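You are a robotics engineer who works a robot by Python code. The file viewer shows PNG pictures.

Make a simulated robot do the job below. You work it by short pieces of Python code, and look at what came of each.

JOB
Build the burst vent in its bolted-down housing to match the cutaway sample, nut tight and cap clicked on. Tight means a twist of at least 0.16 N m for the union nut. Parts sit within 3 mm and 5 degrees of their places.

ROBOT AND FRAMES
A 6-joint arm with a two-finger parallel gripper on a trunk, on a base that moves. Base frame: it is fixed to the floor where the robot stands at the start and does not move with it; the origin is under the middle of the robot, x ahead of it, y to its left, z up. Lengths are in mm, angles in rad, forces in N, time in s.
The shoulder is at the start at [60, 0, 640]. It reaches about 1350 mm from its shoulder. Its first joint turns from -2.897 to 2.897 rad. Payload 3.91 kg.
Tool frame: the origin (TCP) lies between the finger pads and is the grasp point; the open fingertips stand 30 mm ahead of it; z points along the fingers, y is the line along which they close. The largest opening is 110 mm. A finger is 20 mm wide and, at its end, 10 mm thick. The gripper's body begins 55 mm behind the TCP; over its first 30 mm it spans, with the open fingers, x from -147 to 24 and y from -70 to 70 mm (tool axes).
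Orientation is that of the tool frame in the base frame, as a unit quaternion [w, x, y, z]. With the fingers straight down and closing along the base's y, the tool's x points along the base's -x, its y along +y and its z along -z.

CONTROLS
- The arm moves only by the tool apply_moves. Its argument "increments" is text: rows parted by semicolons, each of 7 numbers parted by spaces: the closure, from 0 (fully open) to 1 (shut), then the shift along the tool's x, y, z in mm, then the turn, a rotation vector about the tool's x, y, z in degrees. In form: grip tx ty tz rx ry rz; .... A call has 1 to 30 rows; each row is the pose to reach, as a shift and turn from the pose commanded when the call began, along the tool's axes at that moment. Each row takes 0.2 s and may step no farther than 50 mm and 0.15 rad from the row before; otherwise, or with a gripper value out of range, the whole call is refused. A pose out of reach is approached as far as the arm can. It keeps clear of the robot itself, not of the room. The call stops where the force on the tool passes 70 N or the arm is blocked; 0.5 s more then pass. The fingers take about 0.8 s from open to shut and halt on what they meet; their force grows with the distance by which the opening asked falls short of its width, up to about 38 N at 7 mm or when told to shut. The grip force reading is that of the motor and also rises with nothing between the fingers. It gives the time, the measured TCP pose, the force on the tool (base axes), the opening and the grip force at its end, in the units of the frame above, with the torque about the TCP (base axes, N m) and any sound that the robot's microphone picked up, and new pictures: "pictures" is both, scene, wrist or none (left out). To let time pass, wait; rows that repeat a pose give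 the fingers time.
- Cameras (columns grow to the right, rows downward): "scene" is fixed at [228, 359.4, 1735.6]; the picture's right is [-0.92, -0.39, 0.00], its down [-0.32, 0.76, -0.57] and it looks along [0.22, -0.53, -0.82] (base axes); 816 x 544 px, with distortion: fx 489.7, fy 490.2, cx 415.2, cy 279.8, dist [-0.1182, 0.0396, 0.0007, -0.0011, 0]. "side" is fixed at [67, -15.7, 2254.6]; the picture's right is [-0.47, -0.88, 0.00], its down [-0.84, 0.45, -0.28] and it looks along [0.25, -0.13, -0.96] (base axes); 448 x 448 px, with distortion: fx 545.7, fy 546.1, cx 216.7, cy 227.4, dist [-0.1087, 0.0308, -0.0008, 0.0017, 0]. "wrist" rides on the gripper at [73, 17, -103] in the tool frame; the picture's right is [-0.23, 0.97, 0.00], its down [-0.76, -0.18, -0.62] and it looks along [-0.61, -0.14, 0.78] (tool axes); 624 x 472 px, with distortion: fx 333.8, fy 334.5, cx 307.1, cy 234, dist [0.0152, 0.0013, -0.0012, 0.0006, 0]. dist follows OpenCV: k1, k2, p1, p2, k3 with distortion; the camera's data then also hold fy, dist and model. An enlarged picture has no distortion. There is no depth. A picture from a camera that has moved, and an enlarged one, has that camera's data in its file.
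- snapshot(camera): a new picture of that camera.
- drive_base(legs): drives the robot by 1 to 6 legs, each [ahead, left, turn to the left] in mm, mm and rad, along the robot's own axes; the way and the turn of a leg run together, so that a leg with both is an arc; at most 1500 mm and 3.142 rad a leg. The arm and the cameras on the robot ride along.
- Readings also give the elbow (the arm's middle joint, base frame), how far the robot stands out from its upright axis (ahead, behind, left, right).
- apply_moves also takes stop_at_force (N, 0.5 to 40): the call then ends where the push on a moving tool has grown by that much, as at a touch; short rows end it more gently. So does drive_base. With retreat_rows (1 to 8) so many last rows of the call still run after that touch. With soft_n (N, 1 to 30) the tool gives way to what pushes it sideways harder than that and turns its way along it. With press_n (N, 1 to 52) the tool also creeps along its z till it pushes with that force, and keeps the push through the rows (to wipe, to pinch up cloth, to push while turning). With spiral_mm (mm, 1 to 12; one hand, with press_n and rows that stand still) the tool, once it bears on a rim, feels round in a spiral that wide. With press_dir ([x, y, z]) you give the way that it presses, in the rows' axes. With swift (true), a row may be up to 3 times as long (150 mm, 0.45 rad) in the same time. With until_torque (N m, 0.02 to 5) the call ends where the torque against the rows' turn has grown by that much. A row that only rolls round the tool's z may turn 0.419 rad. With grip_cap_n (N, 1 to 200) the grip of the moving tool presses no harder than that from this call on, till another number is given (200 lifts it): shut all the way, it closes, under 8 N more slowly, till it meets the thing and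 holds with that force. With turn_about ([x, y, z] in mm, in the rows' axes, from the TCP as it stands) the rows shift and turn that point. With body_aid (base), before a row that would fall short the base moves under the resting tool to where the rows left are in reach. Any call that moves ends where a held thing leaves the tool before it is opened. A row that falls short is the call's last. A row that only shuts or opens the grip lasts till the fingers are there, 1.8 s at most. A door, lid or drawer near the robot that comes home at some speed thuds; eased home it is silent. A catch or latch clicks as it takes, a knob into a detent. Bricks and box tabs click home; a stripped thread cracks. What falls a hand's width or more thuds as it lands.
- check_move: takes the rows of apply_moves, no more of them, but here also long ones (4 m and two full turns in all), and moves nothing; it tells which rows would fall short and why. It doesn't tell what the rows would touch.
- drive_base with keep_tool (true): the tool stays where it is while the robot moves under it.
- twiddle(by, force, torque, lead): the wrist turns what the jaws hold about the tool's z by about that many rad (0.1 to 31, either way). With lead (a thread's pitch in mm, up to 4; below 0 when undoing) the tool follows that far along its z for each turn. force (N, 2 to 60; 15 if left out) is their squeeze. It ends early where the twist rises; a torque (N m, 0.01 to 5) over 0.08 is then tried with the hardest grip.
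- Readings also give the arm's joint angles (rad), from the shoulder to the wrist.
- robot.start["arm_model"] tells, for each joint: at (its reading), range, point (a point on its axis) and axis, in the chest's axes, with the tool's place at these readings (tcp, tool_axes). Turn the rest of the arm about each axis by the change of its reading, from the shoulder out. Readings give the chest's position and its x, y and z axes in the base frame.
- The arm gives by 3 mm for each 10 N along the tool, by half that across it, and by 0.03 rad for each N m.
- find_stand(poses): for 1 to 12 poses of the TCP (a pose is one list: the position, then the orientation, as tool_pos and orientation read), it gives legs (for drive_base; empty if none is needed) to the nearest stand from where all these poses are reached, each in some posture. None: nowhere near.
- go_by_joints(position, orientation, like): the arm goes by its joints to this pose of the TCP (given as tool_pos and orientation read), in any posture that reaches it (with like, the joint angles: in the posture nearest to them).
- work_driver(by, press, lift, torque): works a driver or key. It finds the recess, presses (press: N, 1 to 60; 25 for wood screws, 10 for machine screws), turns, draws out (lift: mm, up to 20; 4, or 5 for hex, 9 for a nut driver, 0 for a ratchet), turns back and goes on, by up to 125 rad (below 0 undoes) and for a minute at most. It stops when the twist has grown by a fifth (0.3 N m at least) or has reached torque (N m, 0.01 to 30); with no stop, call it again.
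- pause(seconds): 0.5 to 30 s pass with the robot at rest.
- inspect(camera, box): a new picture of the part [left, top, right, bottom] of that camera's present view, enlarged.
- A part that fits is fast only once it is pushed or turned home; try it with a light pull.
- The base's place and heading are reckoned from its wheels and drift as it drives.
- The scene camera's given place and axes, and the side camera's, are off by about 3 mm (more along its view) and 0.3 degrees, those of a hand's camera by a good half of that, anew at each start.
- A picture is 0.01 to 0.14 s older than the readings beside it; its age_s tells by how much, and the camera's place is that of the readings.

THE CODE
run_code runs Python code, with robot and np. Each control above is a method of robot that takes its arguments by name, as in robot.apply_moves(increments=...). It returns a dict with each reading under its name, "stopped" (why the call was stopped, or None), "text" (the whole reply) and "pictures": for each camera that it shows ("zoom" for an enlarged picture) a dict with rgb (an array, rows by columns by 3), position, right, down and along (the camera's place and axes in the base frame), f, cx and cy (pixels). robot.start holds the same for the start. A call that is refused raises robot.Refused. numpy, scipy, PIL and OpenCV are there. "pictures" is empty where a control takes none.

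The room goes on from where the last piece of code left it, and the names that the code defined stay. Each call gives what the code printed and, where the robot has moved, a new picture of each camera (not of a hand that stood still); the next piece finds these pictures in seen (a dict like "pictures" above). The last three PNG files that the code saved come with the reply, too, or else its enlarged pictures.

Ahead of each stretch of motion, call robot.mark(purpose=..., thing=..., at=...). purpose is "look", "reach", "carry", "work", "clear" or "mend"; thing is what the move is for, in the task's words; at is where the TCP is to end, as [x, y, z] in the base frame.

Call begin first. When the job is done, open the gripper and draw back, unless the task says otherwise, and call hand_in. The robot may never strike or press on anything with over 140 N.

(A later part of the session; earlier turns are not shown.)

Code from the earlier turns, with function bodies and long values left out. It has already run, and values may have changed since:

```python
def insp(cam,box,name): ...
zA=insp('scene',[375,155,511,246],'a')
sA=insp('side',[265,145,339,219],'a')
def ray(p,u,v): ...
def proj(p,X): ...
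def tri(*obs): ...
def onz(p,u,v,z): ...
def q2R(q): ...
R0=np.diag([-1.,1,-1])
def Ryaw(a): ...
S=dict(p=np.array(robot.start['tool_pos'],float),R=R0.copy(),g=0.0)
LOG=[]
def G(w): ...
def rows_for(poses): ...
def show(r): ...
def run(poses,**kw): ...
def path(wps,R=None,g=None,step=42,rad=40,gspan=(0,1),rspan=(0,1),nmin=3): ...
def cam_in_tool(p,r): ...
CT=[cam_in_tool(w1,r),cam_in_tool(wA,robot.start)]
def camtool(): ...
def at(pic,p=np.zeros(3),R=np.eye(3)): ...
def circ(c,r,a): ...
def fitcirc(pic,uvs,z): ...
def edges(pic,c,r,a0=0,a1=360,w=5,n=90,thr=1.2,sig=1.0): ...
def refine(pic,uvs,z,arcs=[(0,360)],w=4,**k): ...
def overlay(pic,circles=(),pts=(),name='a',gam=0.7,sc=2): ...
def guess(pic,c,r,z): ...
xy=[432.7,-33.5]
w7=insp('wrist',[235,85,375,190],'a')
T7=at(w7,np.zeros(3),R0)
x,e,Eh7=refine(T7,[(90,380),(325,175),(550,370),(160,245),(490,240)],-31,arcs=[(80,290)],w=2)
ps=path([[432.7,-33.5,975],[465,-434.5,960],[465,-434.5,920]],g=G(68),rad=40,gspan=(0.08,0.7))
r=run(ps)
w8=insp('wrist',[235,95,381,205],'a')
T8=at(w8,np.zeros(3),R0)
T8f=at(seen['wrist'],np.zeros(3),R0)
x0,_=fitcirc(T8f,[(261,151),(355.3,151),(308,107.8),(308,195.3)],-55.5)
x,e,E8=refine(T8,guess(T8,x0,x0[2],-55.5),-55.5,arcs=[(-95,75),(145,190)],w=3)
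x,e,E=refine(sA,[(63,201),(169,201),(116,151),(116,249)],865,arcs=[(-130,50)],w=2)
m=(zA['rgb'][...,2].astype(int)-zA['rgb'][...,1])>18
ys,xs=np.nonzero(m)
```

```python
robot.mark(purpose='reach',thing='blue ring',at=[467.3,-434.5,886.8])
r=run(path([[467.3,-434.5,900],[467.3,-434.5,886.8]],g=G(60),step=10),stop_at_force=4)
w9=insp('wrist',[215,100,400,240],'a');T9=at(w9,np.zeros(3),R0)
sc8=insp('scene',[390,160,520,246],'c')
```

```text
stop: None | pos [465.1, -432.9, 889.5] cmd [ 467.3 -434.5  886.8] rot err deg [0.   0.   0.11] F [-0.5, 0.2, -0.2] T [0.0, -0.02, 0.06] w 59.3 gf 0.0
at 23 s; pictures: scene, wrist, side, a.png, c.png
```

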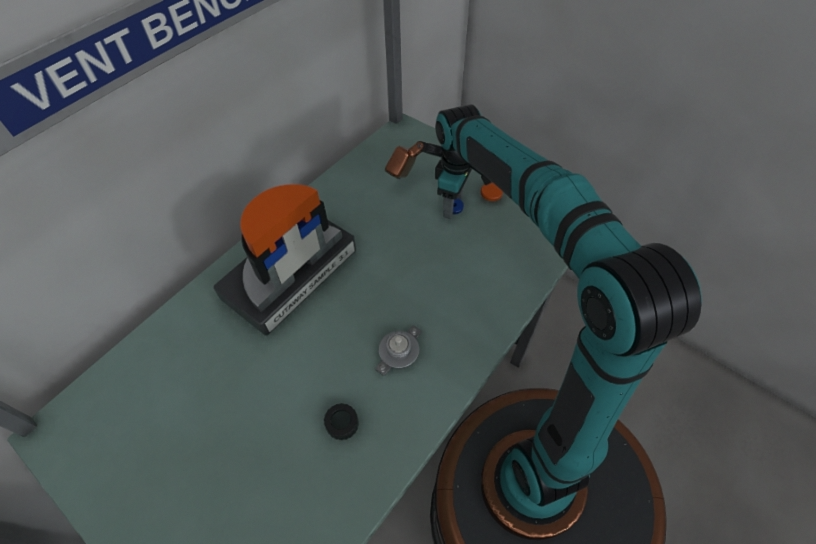

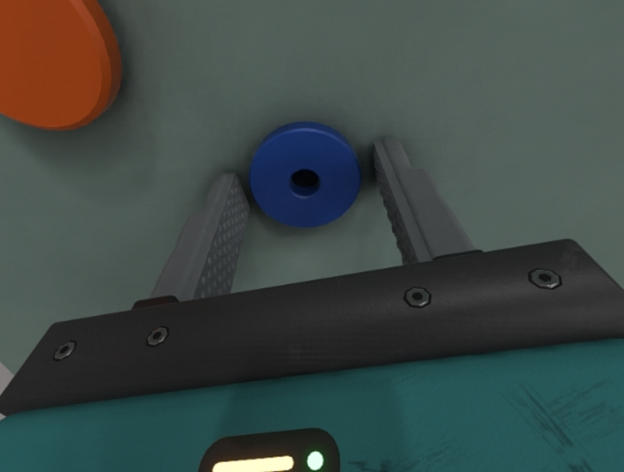

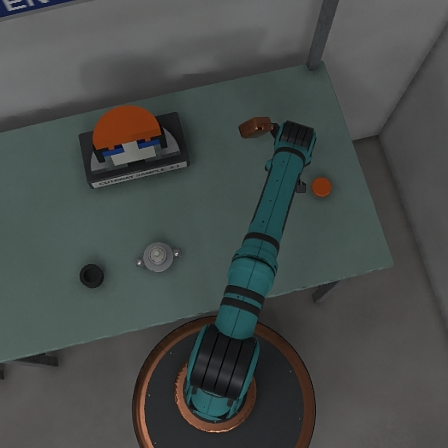

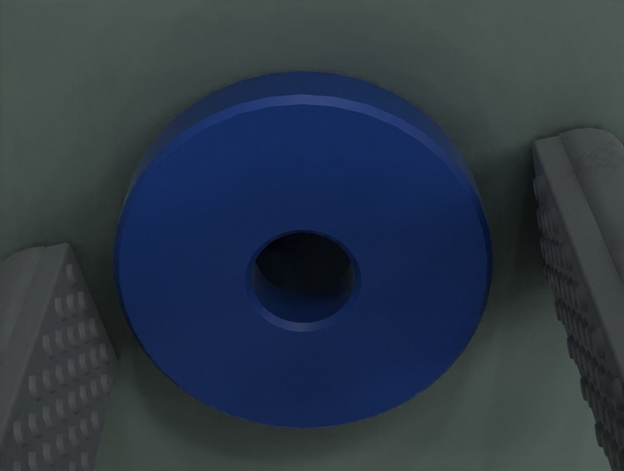

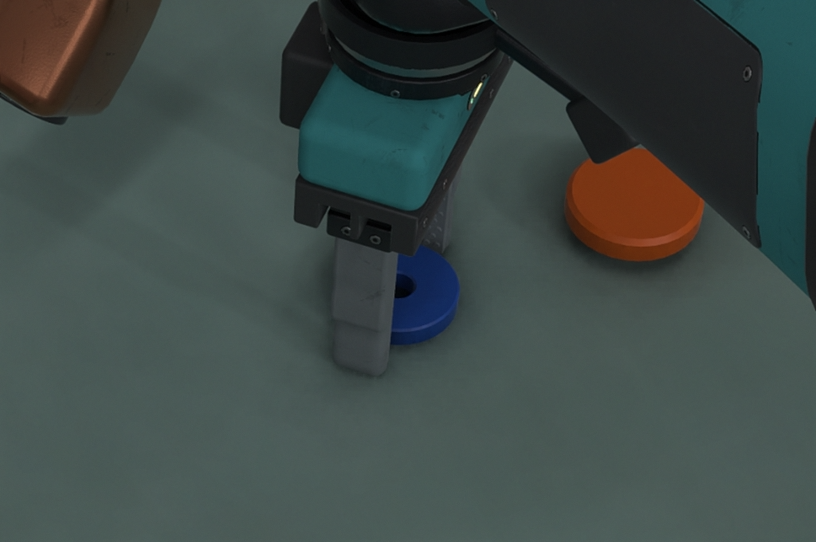

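```python
x,e,E9=refine(T9,[(114,265),(492,262),(303,95),(303,428)],-23.5,arcs=[(-95,75),(145,190)],w=3);print(x,e)
r=run([(G(54),S['p']+[0,-0.7,-0.7],R0),(1.0,S['p']+[0,-0.7,-0.7],R0)],grip_cap_n=22)
w10=insp('wrist',[215,100,400,240],'a');T10=at(w10,np.zeros(3),R0)
x,e,E10=refine(T10,guess(T10,(-1.2,-0.6),24.35,-22.8),-22.8,arcs=[(-60,60),(145,190)],w=6);print(x,e)
```

```text
[-1.88126944 -1.22001295 24.29164563] 0.09934872952573158
stop: None | pos [466.2, -433.8, 889.8] cmd [ 467.3 -435.2  886.1] rot err deg [0.   0.   0.34] F [1.4, 2.4, 4.1] T [0.01, -0.02, 0.0] w 46.4 gf 21.9
[-1.5448393  -0.66708149 23.67535056] 0.10103433387306437
at 25 s; pictures: scene, wrist, side, a.png
```

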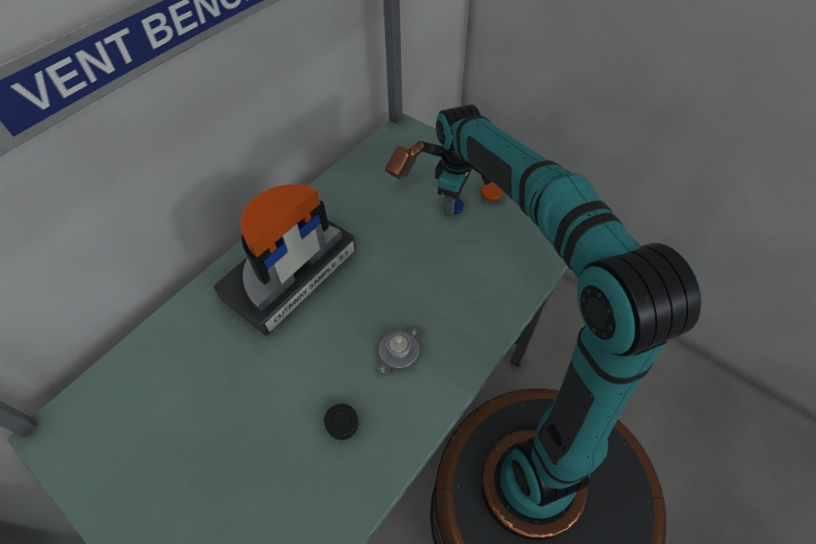

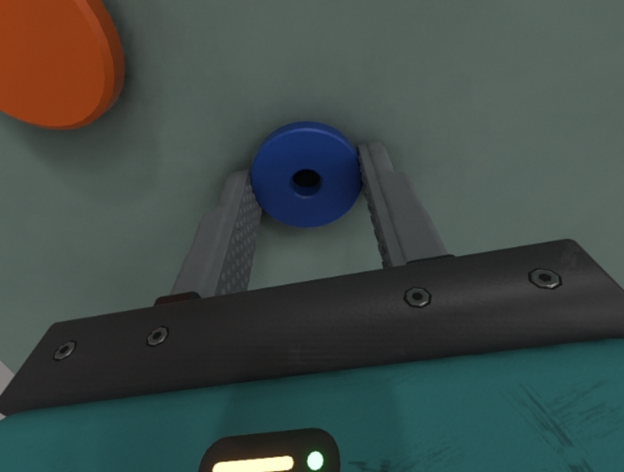

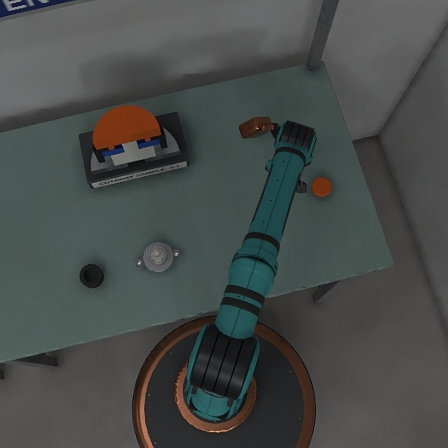

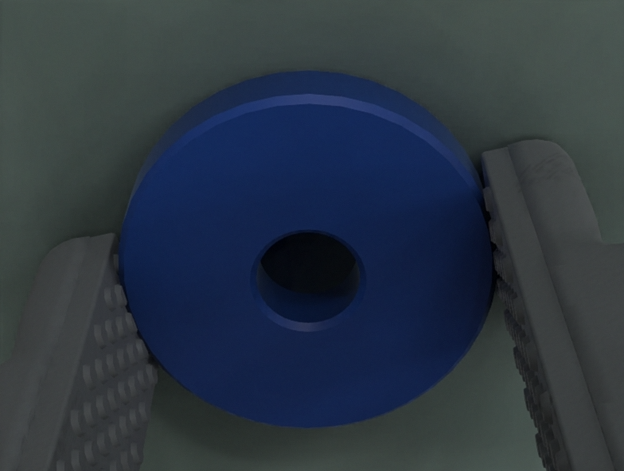

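```python
robot.mark(purpose='carry',thing='blue ring onto the stem',at=[432.9,-33.9,919])
p=S['p']
r=run(path([[p[0],p[1],965],[432.9,-33.9,978],[432.9,-33.9,939.5]],rad=45))
w11=insp('wrist',[215,100,400,240],'a');T11=at(w11,np.zeros(3),R0)
w12=insp('wrist',[190,45,430,225],'b');T12=at(w12,np.zeros(3),R0)
sc9=insp('scene',[335,290,465,376],'c')
```

```text
stop: None | pos [431.5, -32.1, 940.1] cmd [432.9 -33.9 939.5] rot err deg [0.   0.11 0.34] F [0.3, 0.4, -0.8] T [-0.02, -0.01, 0.0] w 46.4 gf 22.3
at 29 s; pictures: scene, wrist, side, a.png, b.png, c.png
```

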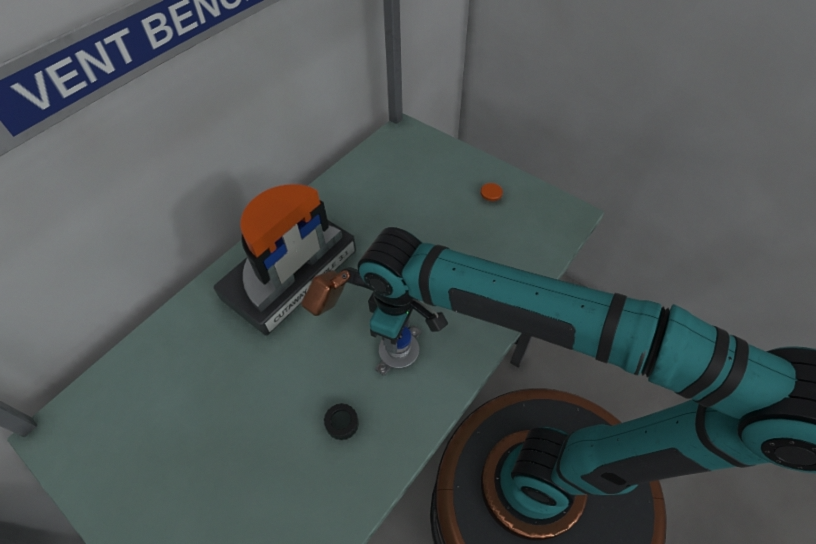

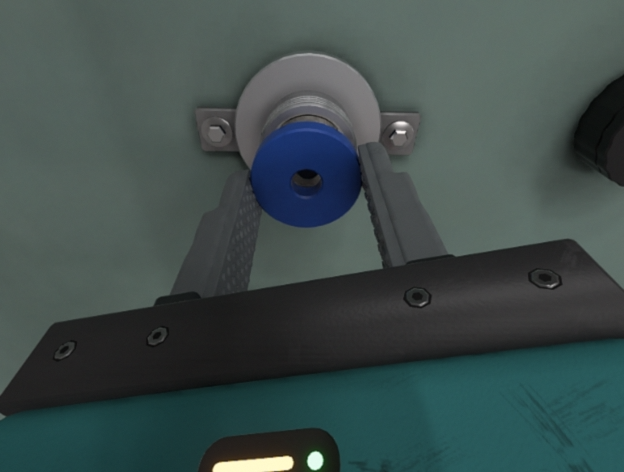

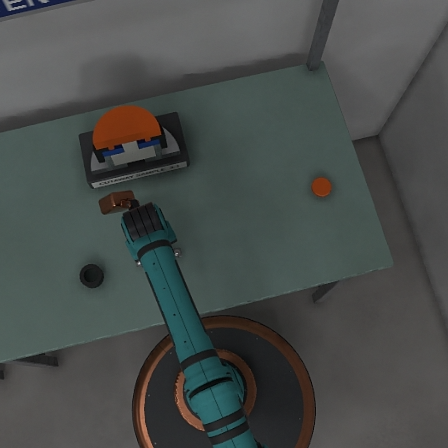

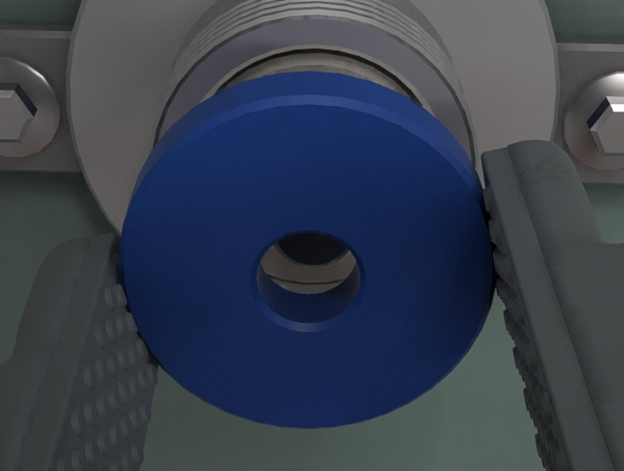

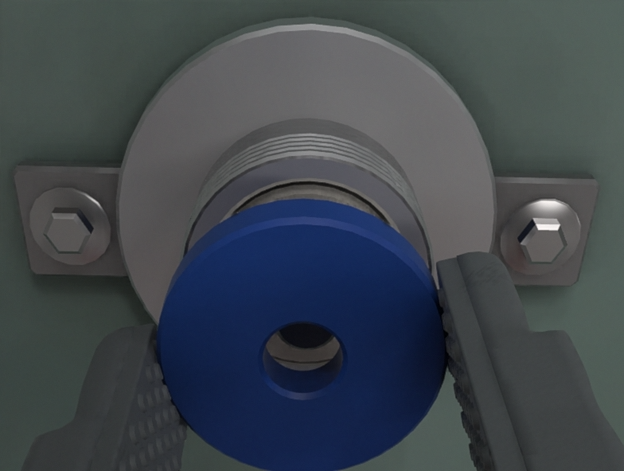

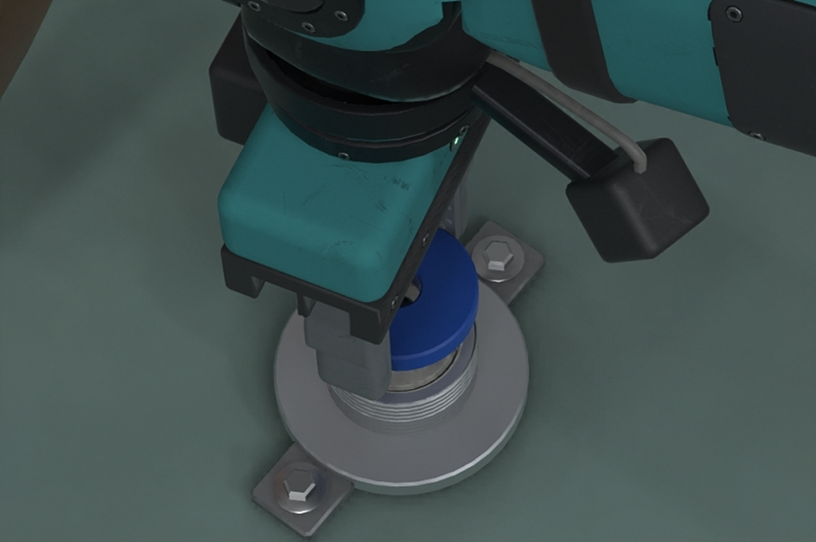

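```python
x,e,E11=refine(T11,[(119,265),(307,95),(307,428),(200,397),(420,394)],-23.7,arcs=[(-60,60),(145,190)],w=3);print('ring',x,e)
zr=-31-20.5
x,e,Ea=refine(T11,[(165,115),(305,15),(458,110),(215,47),(400,45)],zr,arcs=[(95,245)],w=2);print('rim',x,e)
x,e,Eb=refine(T12,[(119,205),(494,205),(307,25),(170,85),(445,85),(150,312)],zr-23.3,arcs=[(70,290)],w=2);print('flange',x,e)
x,e,Ec=refine(T11,[(279,247),(308,263.5),(342,251),(292,259),(325,261)],zr+15.5,arcs=[(-60,40)],w=2);print('stem top',x,e)
overlay(T11,pts=[E11,Ea,Ec],sc=2);overlay(T12,pts=[Eb],name='b',sc=2)
```

```text
ring [-1.59532104 -0.77016838 24.40969554] 0.03399592412753278
rim [-3.25929663  0.28889083 22.91478325] 0.10237806584544039
flange [-2.49904069  0.22523735 39.95888482] 0.12806965833526732
stem top [-1.80833444 -0.01766743  5.26822853] 0.03115923473700107
at 29 s; pictures: a.png, b.png
```

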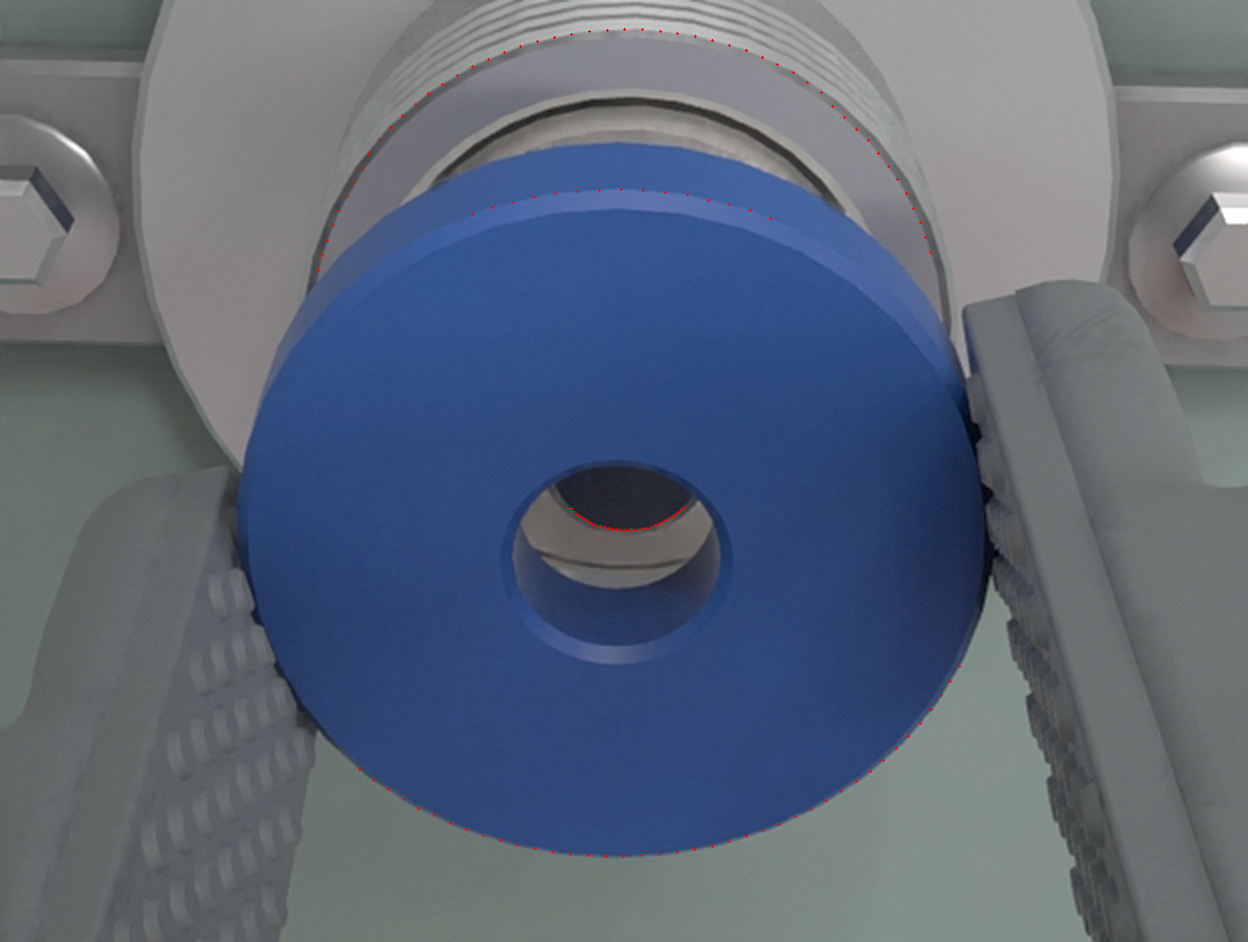

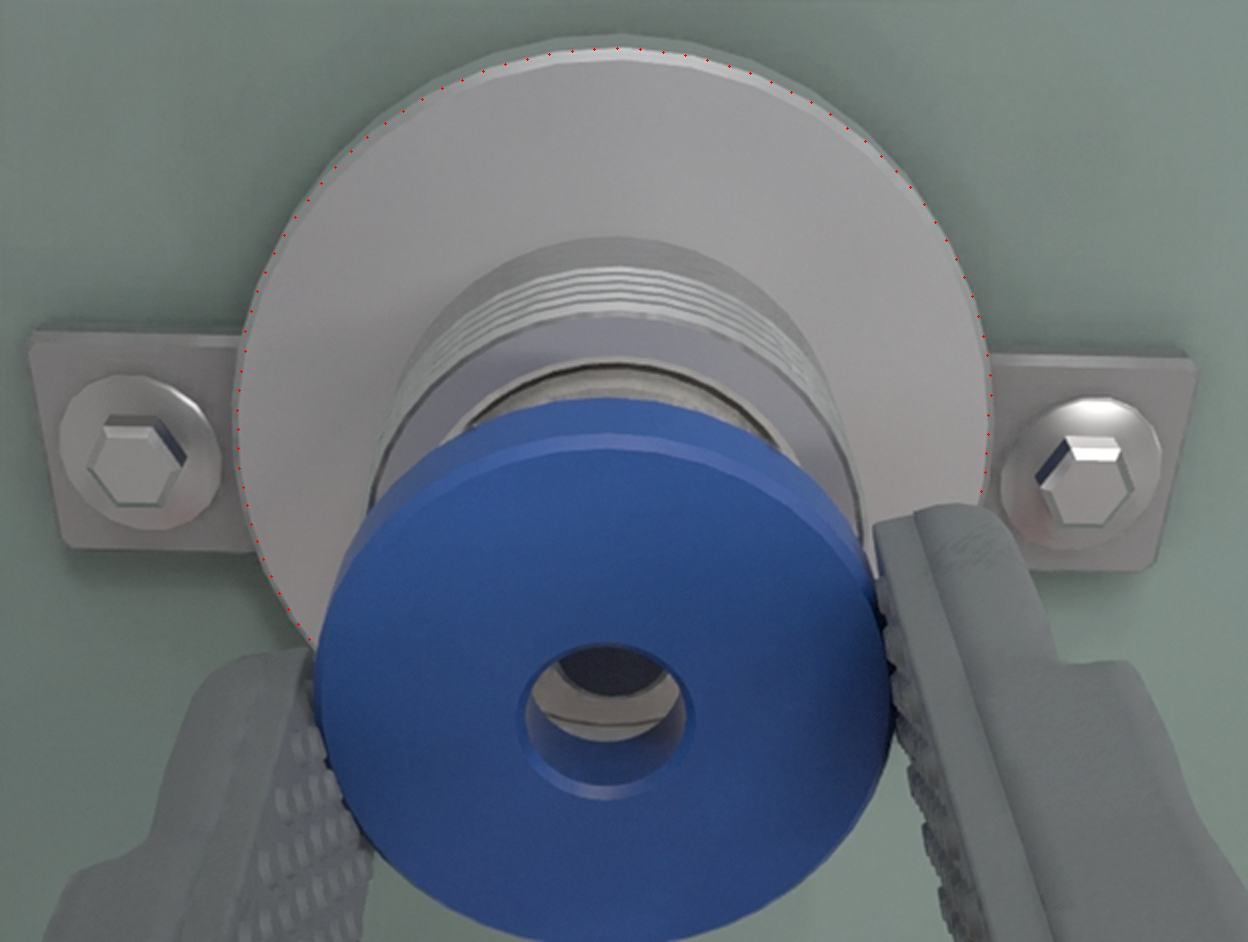

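```python
xy=[432.6,-33.2]
robot.mark(purpose='carry',thing='blue ring onto the stem',at=[*xy,919.5])
ps=[(1.0,[*xy,z],R0) for z in (938,936,933.5,930.5,927,924,921.5,920,919,918.2,917.5)]
r=run(ps,stop_at_force=5)
w13=insp('wrist',[190,55,430,235],'a');sc10=insp('scene',[335,290,465,376],'c')
```

```text
stop: stopped in row 6: the force on the tool changed by as much as was asked; the commanded pose now lies on the row's line, as far along as the tool got | pos [430.3, -32.9, 933.6] cmd [432.6 -33.2 917.5] rot err deg [0.   0.11 0.34] F [-0.2, -0.5, -0.3] T [0.01, 0.02, -0.01] w 46.7 gf 22.6
at 31 s; pictures: scene, wrist, side, a.png, c.png
```

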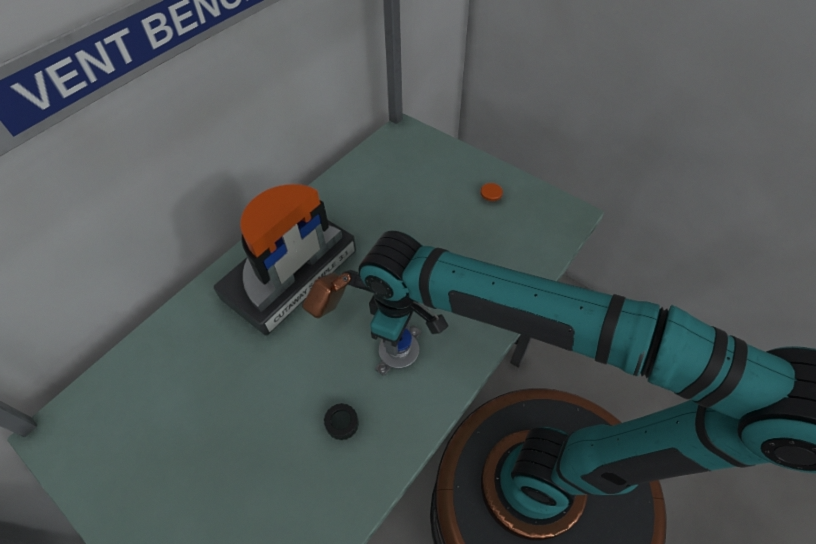

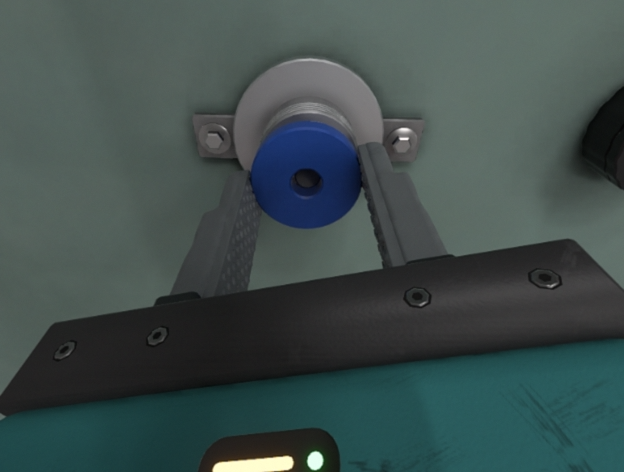

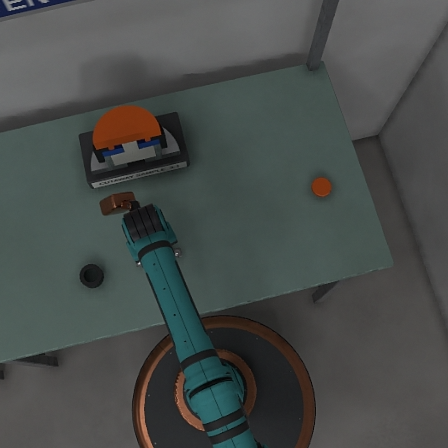

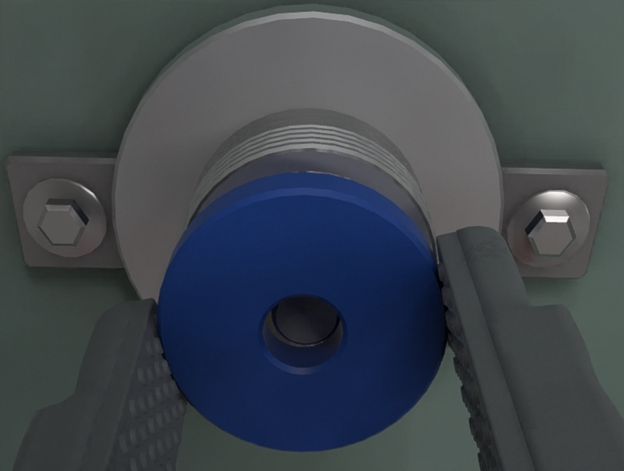

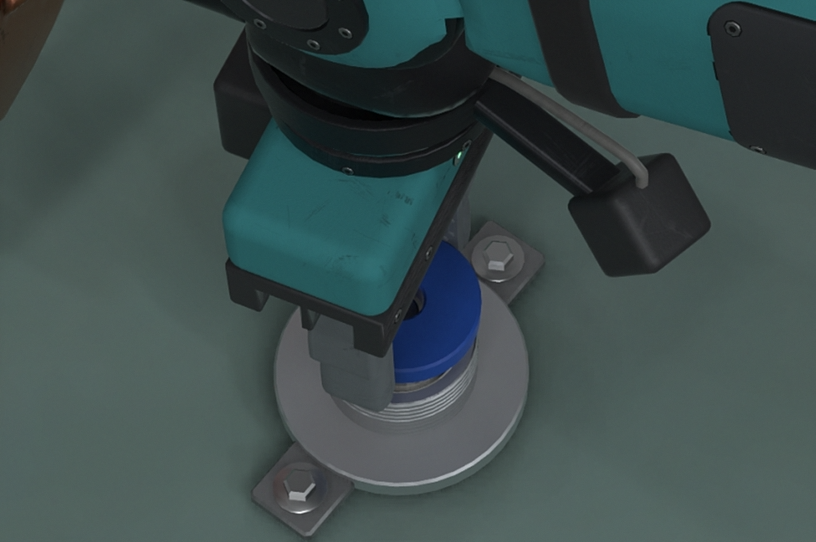

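```python
S['p']=np.array([432.6,-33.2,933.0])
w14=insp('wrist',[215,100,400,240],'a');T14=at(w14,np.zeros(3),R0)
w15=insp('wrist',[256,140,360,218],'b');T15=at(w15,np.zeros(3),R0)
x,e,E14=refine(T14,[(119,267),(307,98),(307,432),(200,400),(420,397)],-23.7,arcs=[(-60,60),(145,190)],w=3);print('ring',x,e)
for z in (-23,-22.5,-22,-21.5): print(z,fitcirc(T14,E14,z))
T13=at(w13,np.zeros(3),R0)
x,e,Eb=refine(T13,[(115,195),(501,195),(309,12),(168,75),(450,75),(140,297)],-45-23.3,arcs=[(70,280)],w=2);print('flange',x,e)
overlay(T14,pts=[E14],sc=2,gam=0.55);overlay(T15,name='b',sc=2,gam=0.5)
```

```text
ring [-0.94265351 -0.93010967 24.43348789] 0.049270847713768995
-23 (array([-1.33820946, -0.83528105, 24.29997459]), np.float64(0.04900141882224119))
-22.5 (array([-1.62074949, -0.76754632, 24.20460792]), np.float64(0.04880897150084796))
-22 (array([-1.90328956, -0.6998116 , 24.10924123]), np.float64(0.04861652582054902))
-21.5 (array([-2.1858297 , -0.63207689, 24.01387452]), np.float64(0.04842408185464452))
flange [-6.01136272e-01 -2.98924340e-02  3.99253308e+01] 0.09058077205315918
at 31 s; pictures: a.png, b.png
```

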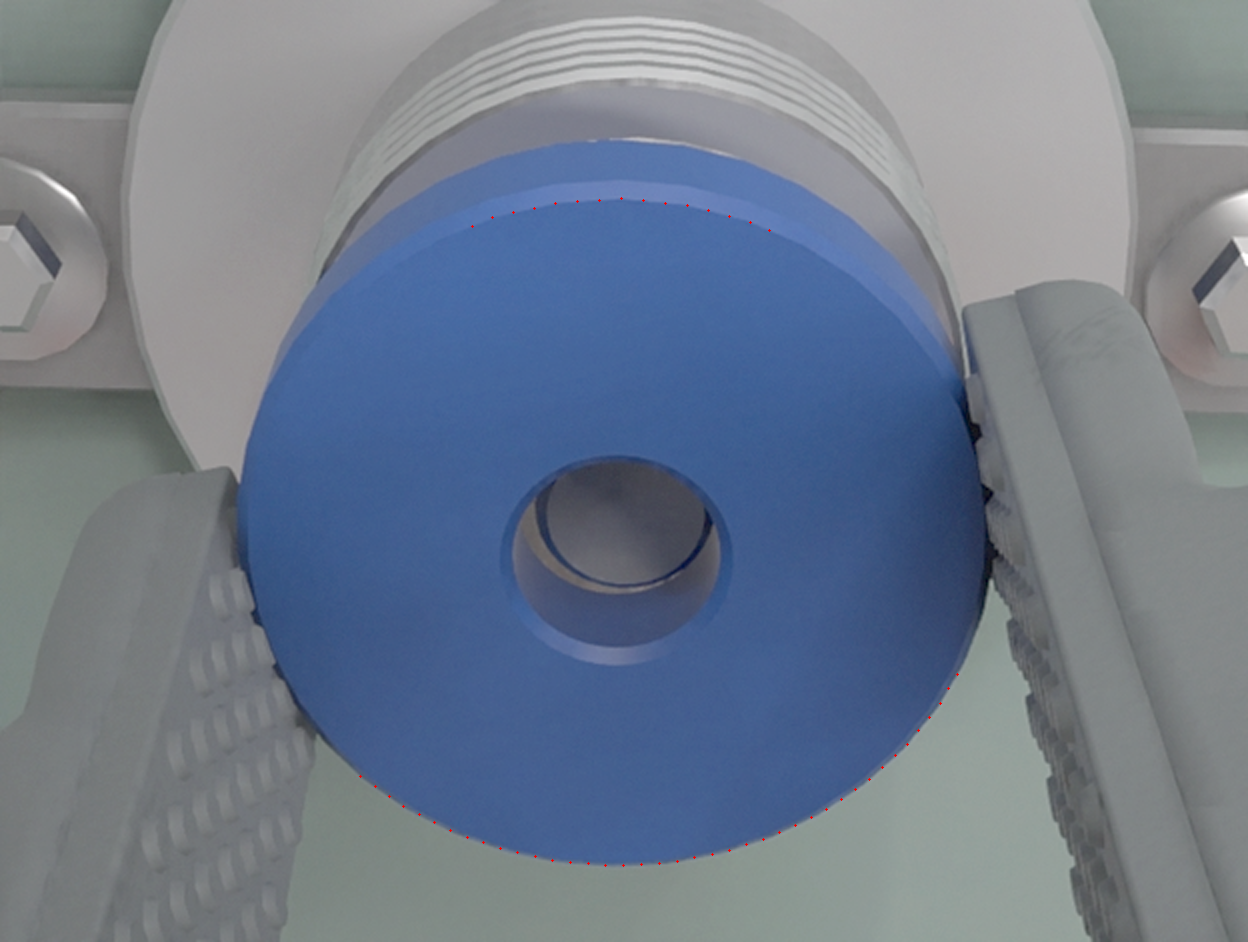

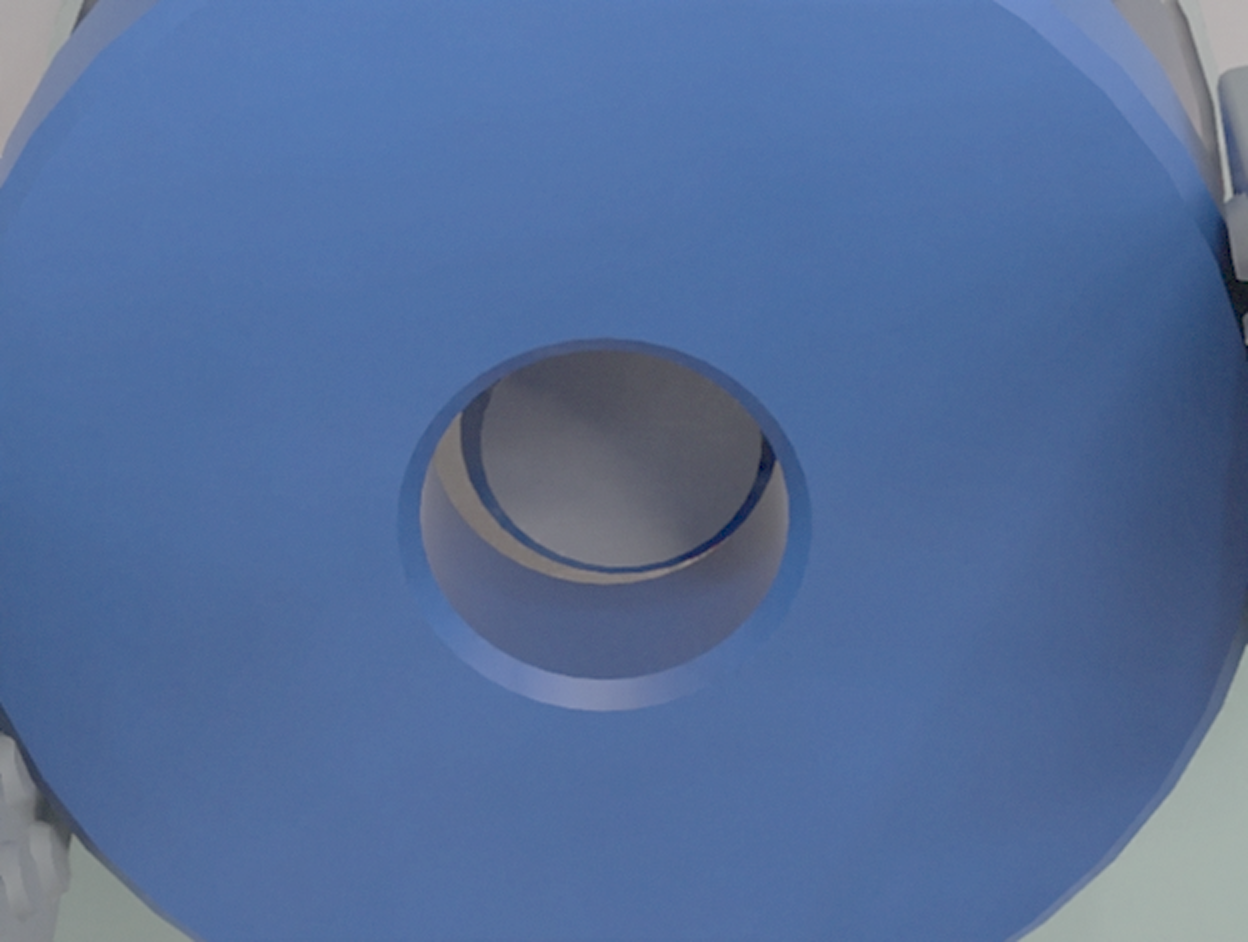

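```python
x,e,Es=refine(T15,[(241,215),(253,253),(305,283),(355,268),(380,222)],-29.5,arcs=[(-110,70)],w=2);print('stem',x,e)
for z in (-29.5,-30.5,-31.5,-32.5): print(z,fitcirc(T15,Es,z)[0].round(2))
x,e,Eo=refine(T15,[(231,215),(248,256),(305,286),(358,271),(388,225)],-30.3,arcs=[(-110,10)],w=1.5);print('stem outer',x,e)
x,e,Ehb=refine(T15,[(219,232),(245,272),(300,291.5),(330,288)],-31.3,arcs=[(-90,10)],w=1.5);print('hole bottom',x,e)
x,e,Eht=refine(T15,[(210,255),(394,255),(302,339),(302,175),(240,316)],-23.7,w=2,thr=0.7);print('hole top',x,e)
overlay(T15,pts=[Es,Eo,Ehb,Eht],sc=2,gam=0.5)
for T,pp,z in [(T12,[(68,232),(542,243)],-75.5),(T13,[(61,223),(550,234)],-69)]:
    a,b=[onz(T,*q,z) for q in pp];print((a+b)/2,np.linalg.norm(a-b))
for s_,r_ in LOG: print(s_['p'],r_['tool_pos'],r_['orientation'],r_['chest position'])
```

```text
stem [-1.29593982 -0.17779899  5.27052627] 0.010697758174638907
-29.5 [-1.3  -0.18  5.27]
-30.5 [-0.76 -0.3   5.31]
-31.5 [-0.22 -0.43  5.35]
-32.5 [ 0.32 -0.55  5.39]
stem outer [-1.26741372 -0.19427563  6.01446933] 0.0071901662441251025
hole bottom [-1.00050776 -0.82995465  6.64551193] 0.00897296924551401
hole top [-1.57847055 -0.73047545  6.78415175] 0.04692095565389923
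[ -1.30296594  -0.15346322 -75.5       ] 101.8025776724692
[ -0.34203682  -0.2681005  -69.        ] 102.50366747633892
[ 617. -417.  975.] [615.0, -416.1, 975.2] [-0.002, 0.001, 1.0, -0.001] [62.8, -1.9, 639.1]
[ 617.7 -410.4  910. ] [615.7, -409.8, 911.0] [-0.001, -0.002, 1.0, 0.001] [62.8, -1.9, 639.1]
[ 617.7 -410.4  910. ] [616.0, -409.8, 911.4] [-0.002, -0.002, 1.0, 0.001] [62.7, -1.9, 639.1]
[432.  -30.5 968. ] [429.8, -28.6, 968.6] [-0.003, -0.002, 1.0, 0.0] [60.5, -0.5, 639.6]
[431.65 -34.6  944.5 ] [428.6, -33.9, 945.0] [-0.002, -0.002, 1.0, 0.0] [60.5, -0.5, 639.6]
[432.7 -33.5 916.8] [431.1, -33.2, 919.6] [-0.002, -0.002, 1.0, 0.0] [60.5, -0.5, 639.6]
[432.7 -33.5 918.8] [431.2, -33.6, 919.9] [-0.003, -0.002, 1.0, 0.0] [60.5, -0.5, 639.6]
[ 465.  -434.5  920. ] [462.9, -433.7, 922.3] [0.001, -0.001, 1.0, 0.0] [61.6, -0.7, 639.4]
[ 467.3 -434.5  886.8] [465.1, -432.9, 889.5] [0.0, -0.001, 1.0, 0.0] [61.6, -0.7, 639.4]
[ 467.3 -435.2  886.1] [466.2, -433.8, 889.8] [0.0, -0.003, 1.0, 0.0] [61.6, -0.5, 639.4]
[432.9 -33.9 939.5] [431.5, -32.1, 940.1] [-0.001, -0.003, 1.0, 0.0] [61.8, -1.1, 639.0]
[432.6 -33.2 917.5] [430.3, -32.9, 933.6] [-0.001, -0.003, 1.0, 0.0] [61.8, -1.1, 639.0]
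at 31 s; pictures: a.png
```

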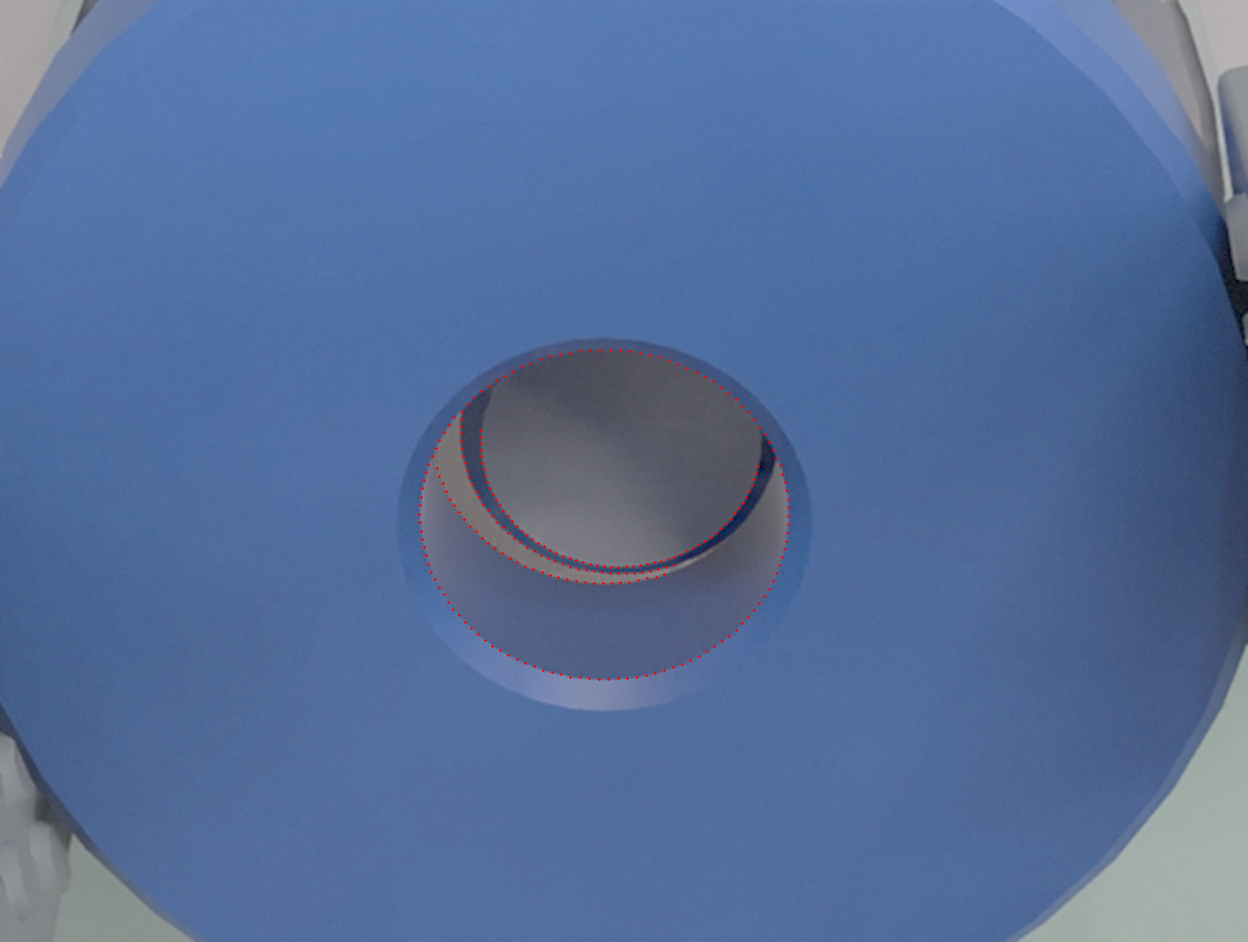

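```python
xy=[432.6,-32.7]
robot.mark(purpose='carry',thing='blue ring onto the stem',at=[*xy,919.5])
ps=[(1.0,[*xy,z],R0) for z in (931.5,929.5,927,924.5,922.5,921,919.8,918.8,918,917.3)]
r=run(ps,stop_at_force=8)
w16=insp('wrist',[190,55,430,235],'a');sc10=insp('scene',[335,290,465,376],'c')
w17=insp('wrist',[215,100,400,240],'b')
```

```text
stop: None | pos [430.4, -31.9, 919.8] cmd [432.6 -32.7 917.3] rot err deg [0.   0.23 0.23] F [-2.9, 0.2, 5.8] T [-0.09, 0.13, -0.01] w 46.7 gf 22.3
at 33 s; pictures: scene, wrist, side, a.png, c.png, b.png
```

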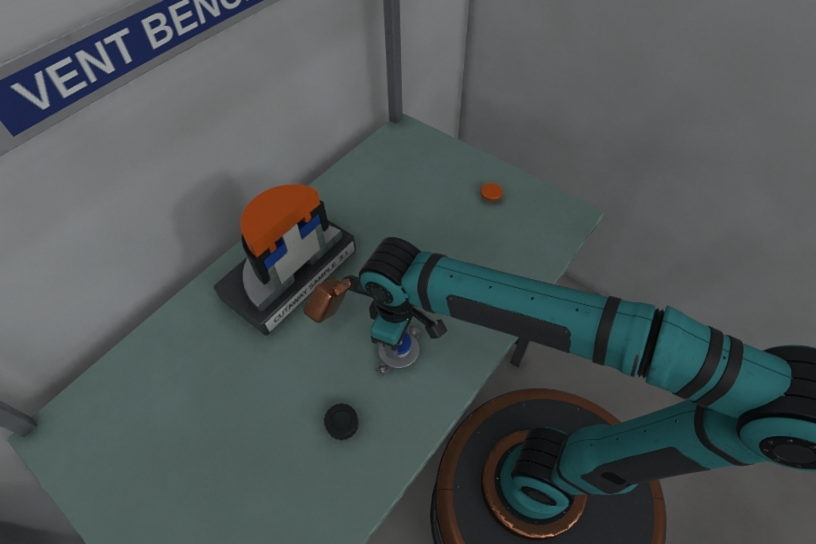

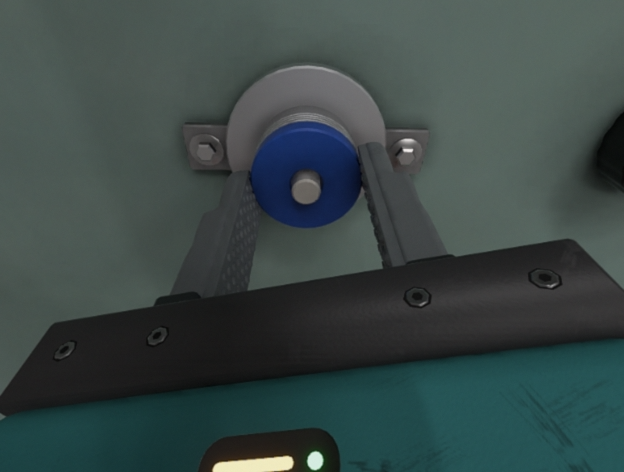

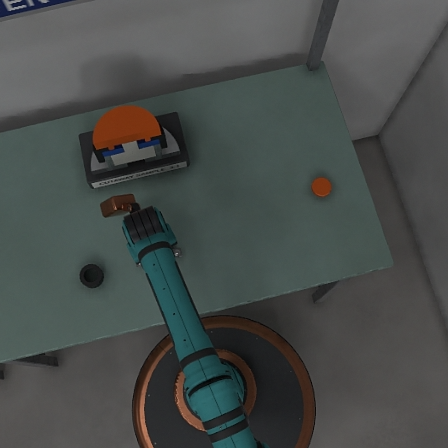

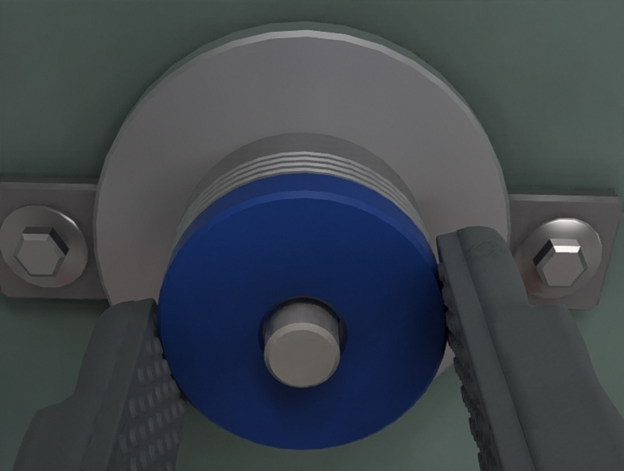

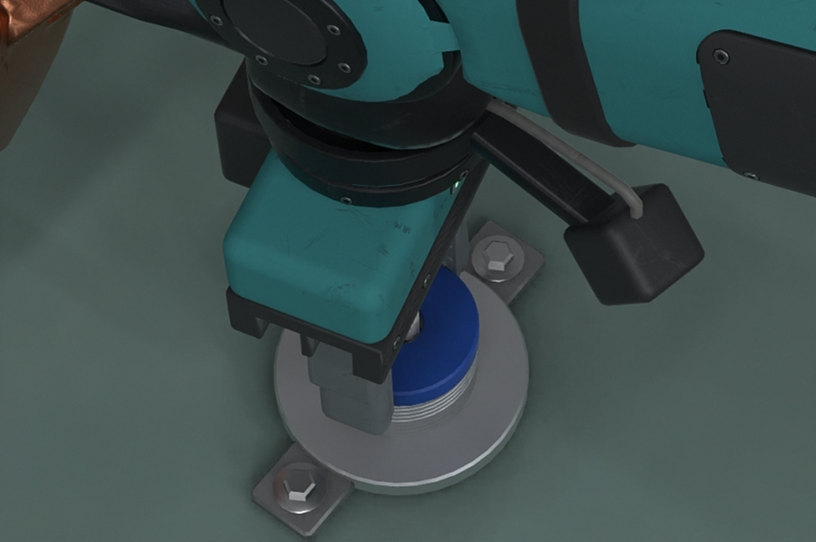

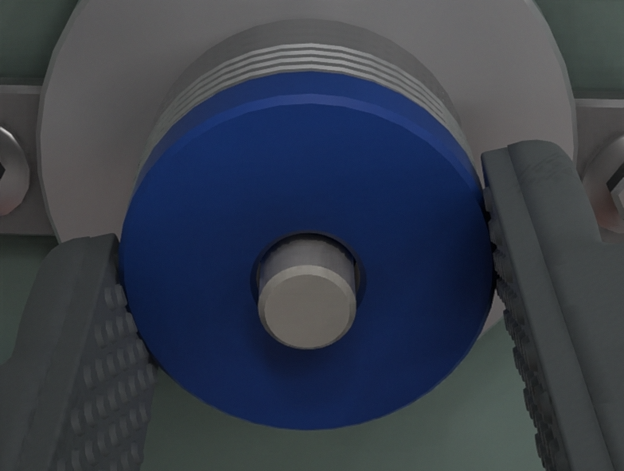

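```python
robot.mark(purpose='clear',thing='blue ring',at=[432.6,-32.7,950])
r=run([(G(60),S['p']+[0,0,0.8],R0)] if False else [(G(60),S['p'],R0)])
robot.mark(purpose='reach',thing='union nut',at=[466.9,144.6,892])
up=[(G(60),S['p']+[0,0,dz],R0) for dz in (4,13)]
S0=dict(S);S['p']=up[-1][1]
ps=path([[432.6,-32.7,968],[466.9,144.6,965],[466.9,144.6,930]],R=Ryaw(1.3),g=G(80),rad=35,gspan=(0.05,0.6))
S.update(S0);ps=up+ps
print(len(ps),robot.check_move(increments=rows_for(ps))['text'])
r=run(ps);print(r['text'])
w18=insp('wrist',[215,80,400,220],'a');sc11=insp('scene',[335,290,465,376],'c')
```

```text
stop: None | pos [430.3, -31.9, 919.7] cmd [432.6 -32.7 917.3] rot err deg [0.   0.23 0.23] F [0.9, -0.5, 0.7] T [-0.04, -0.04, 0.02] w 60.5 gf 0.1
16 every row is in reach
stop: None | pos [464.1, 146.7, 931.1] cmd [466.9 144.6 930. ] rot err deg [-0.16  0.02  0.24] F [-1.3, 0.3, -0.2] T [0.03, -0.04, -0.04] w 79.5 gf 0.0
clock: 37.8
tool_pos: [464.1, 146.7, 931.1]
orientation: [-0.001, -0.607, 0.795, -0.001]
wrist_force: [-1.3, 0.3, -0.2]
wrist_torque: [0.03, -0.04, -0.04]
width: 79.5
grip_force: 0.0
joint angles: [-0.347, -0.269, 0.0, 2.082, -0.002, 1.328, -0.956]
elbow: [-46.7, -36.0, 1224.4]
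joints allow a turn about the tool's z of: [3.84, -1.92]
robot x, y, heading: [2.4, -0.6, 0.005]
stands out: [526.0, 305.0, 309.0, 305.0]
chest position: [62.1, -0.9, 639.0]
chest axes: [[1.0, 0.0, -0.0017], [0.0, 1.0, -0.0003], [0.0017, 0.0003, 1.0]]
at 38 s; pictures: scene, wrist, side, a.png, c.png
```

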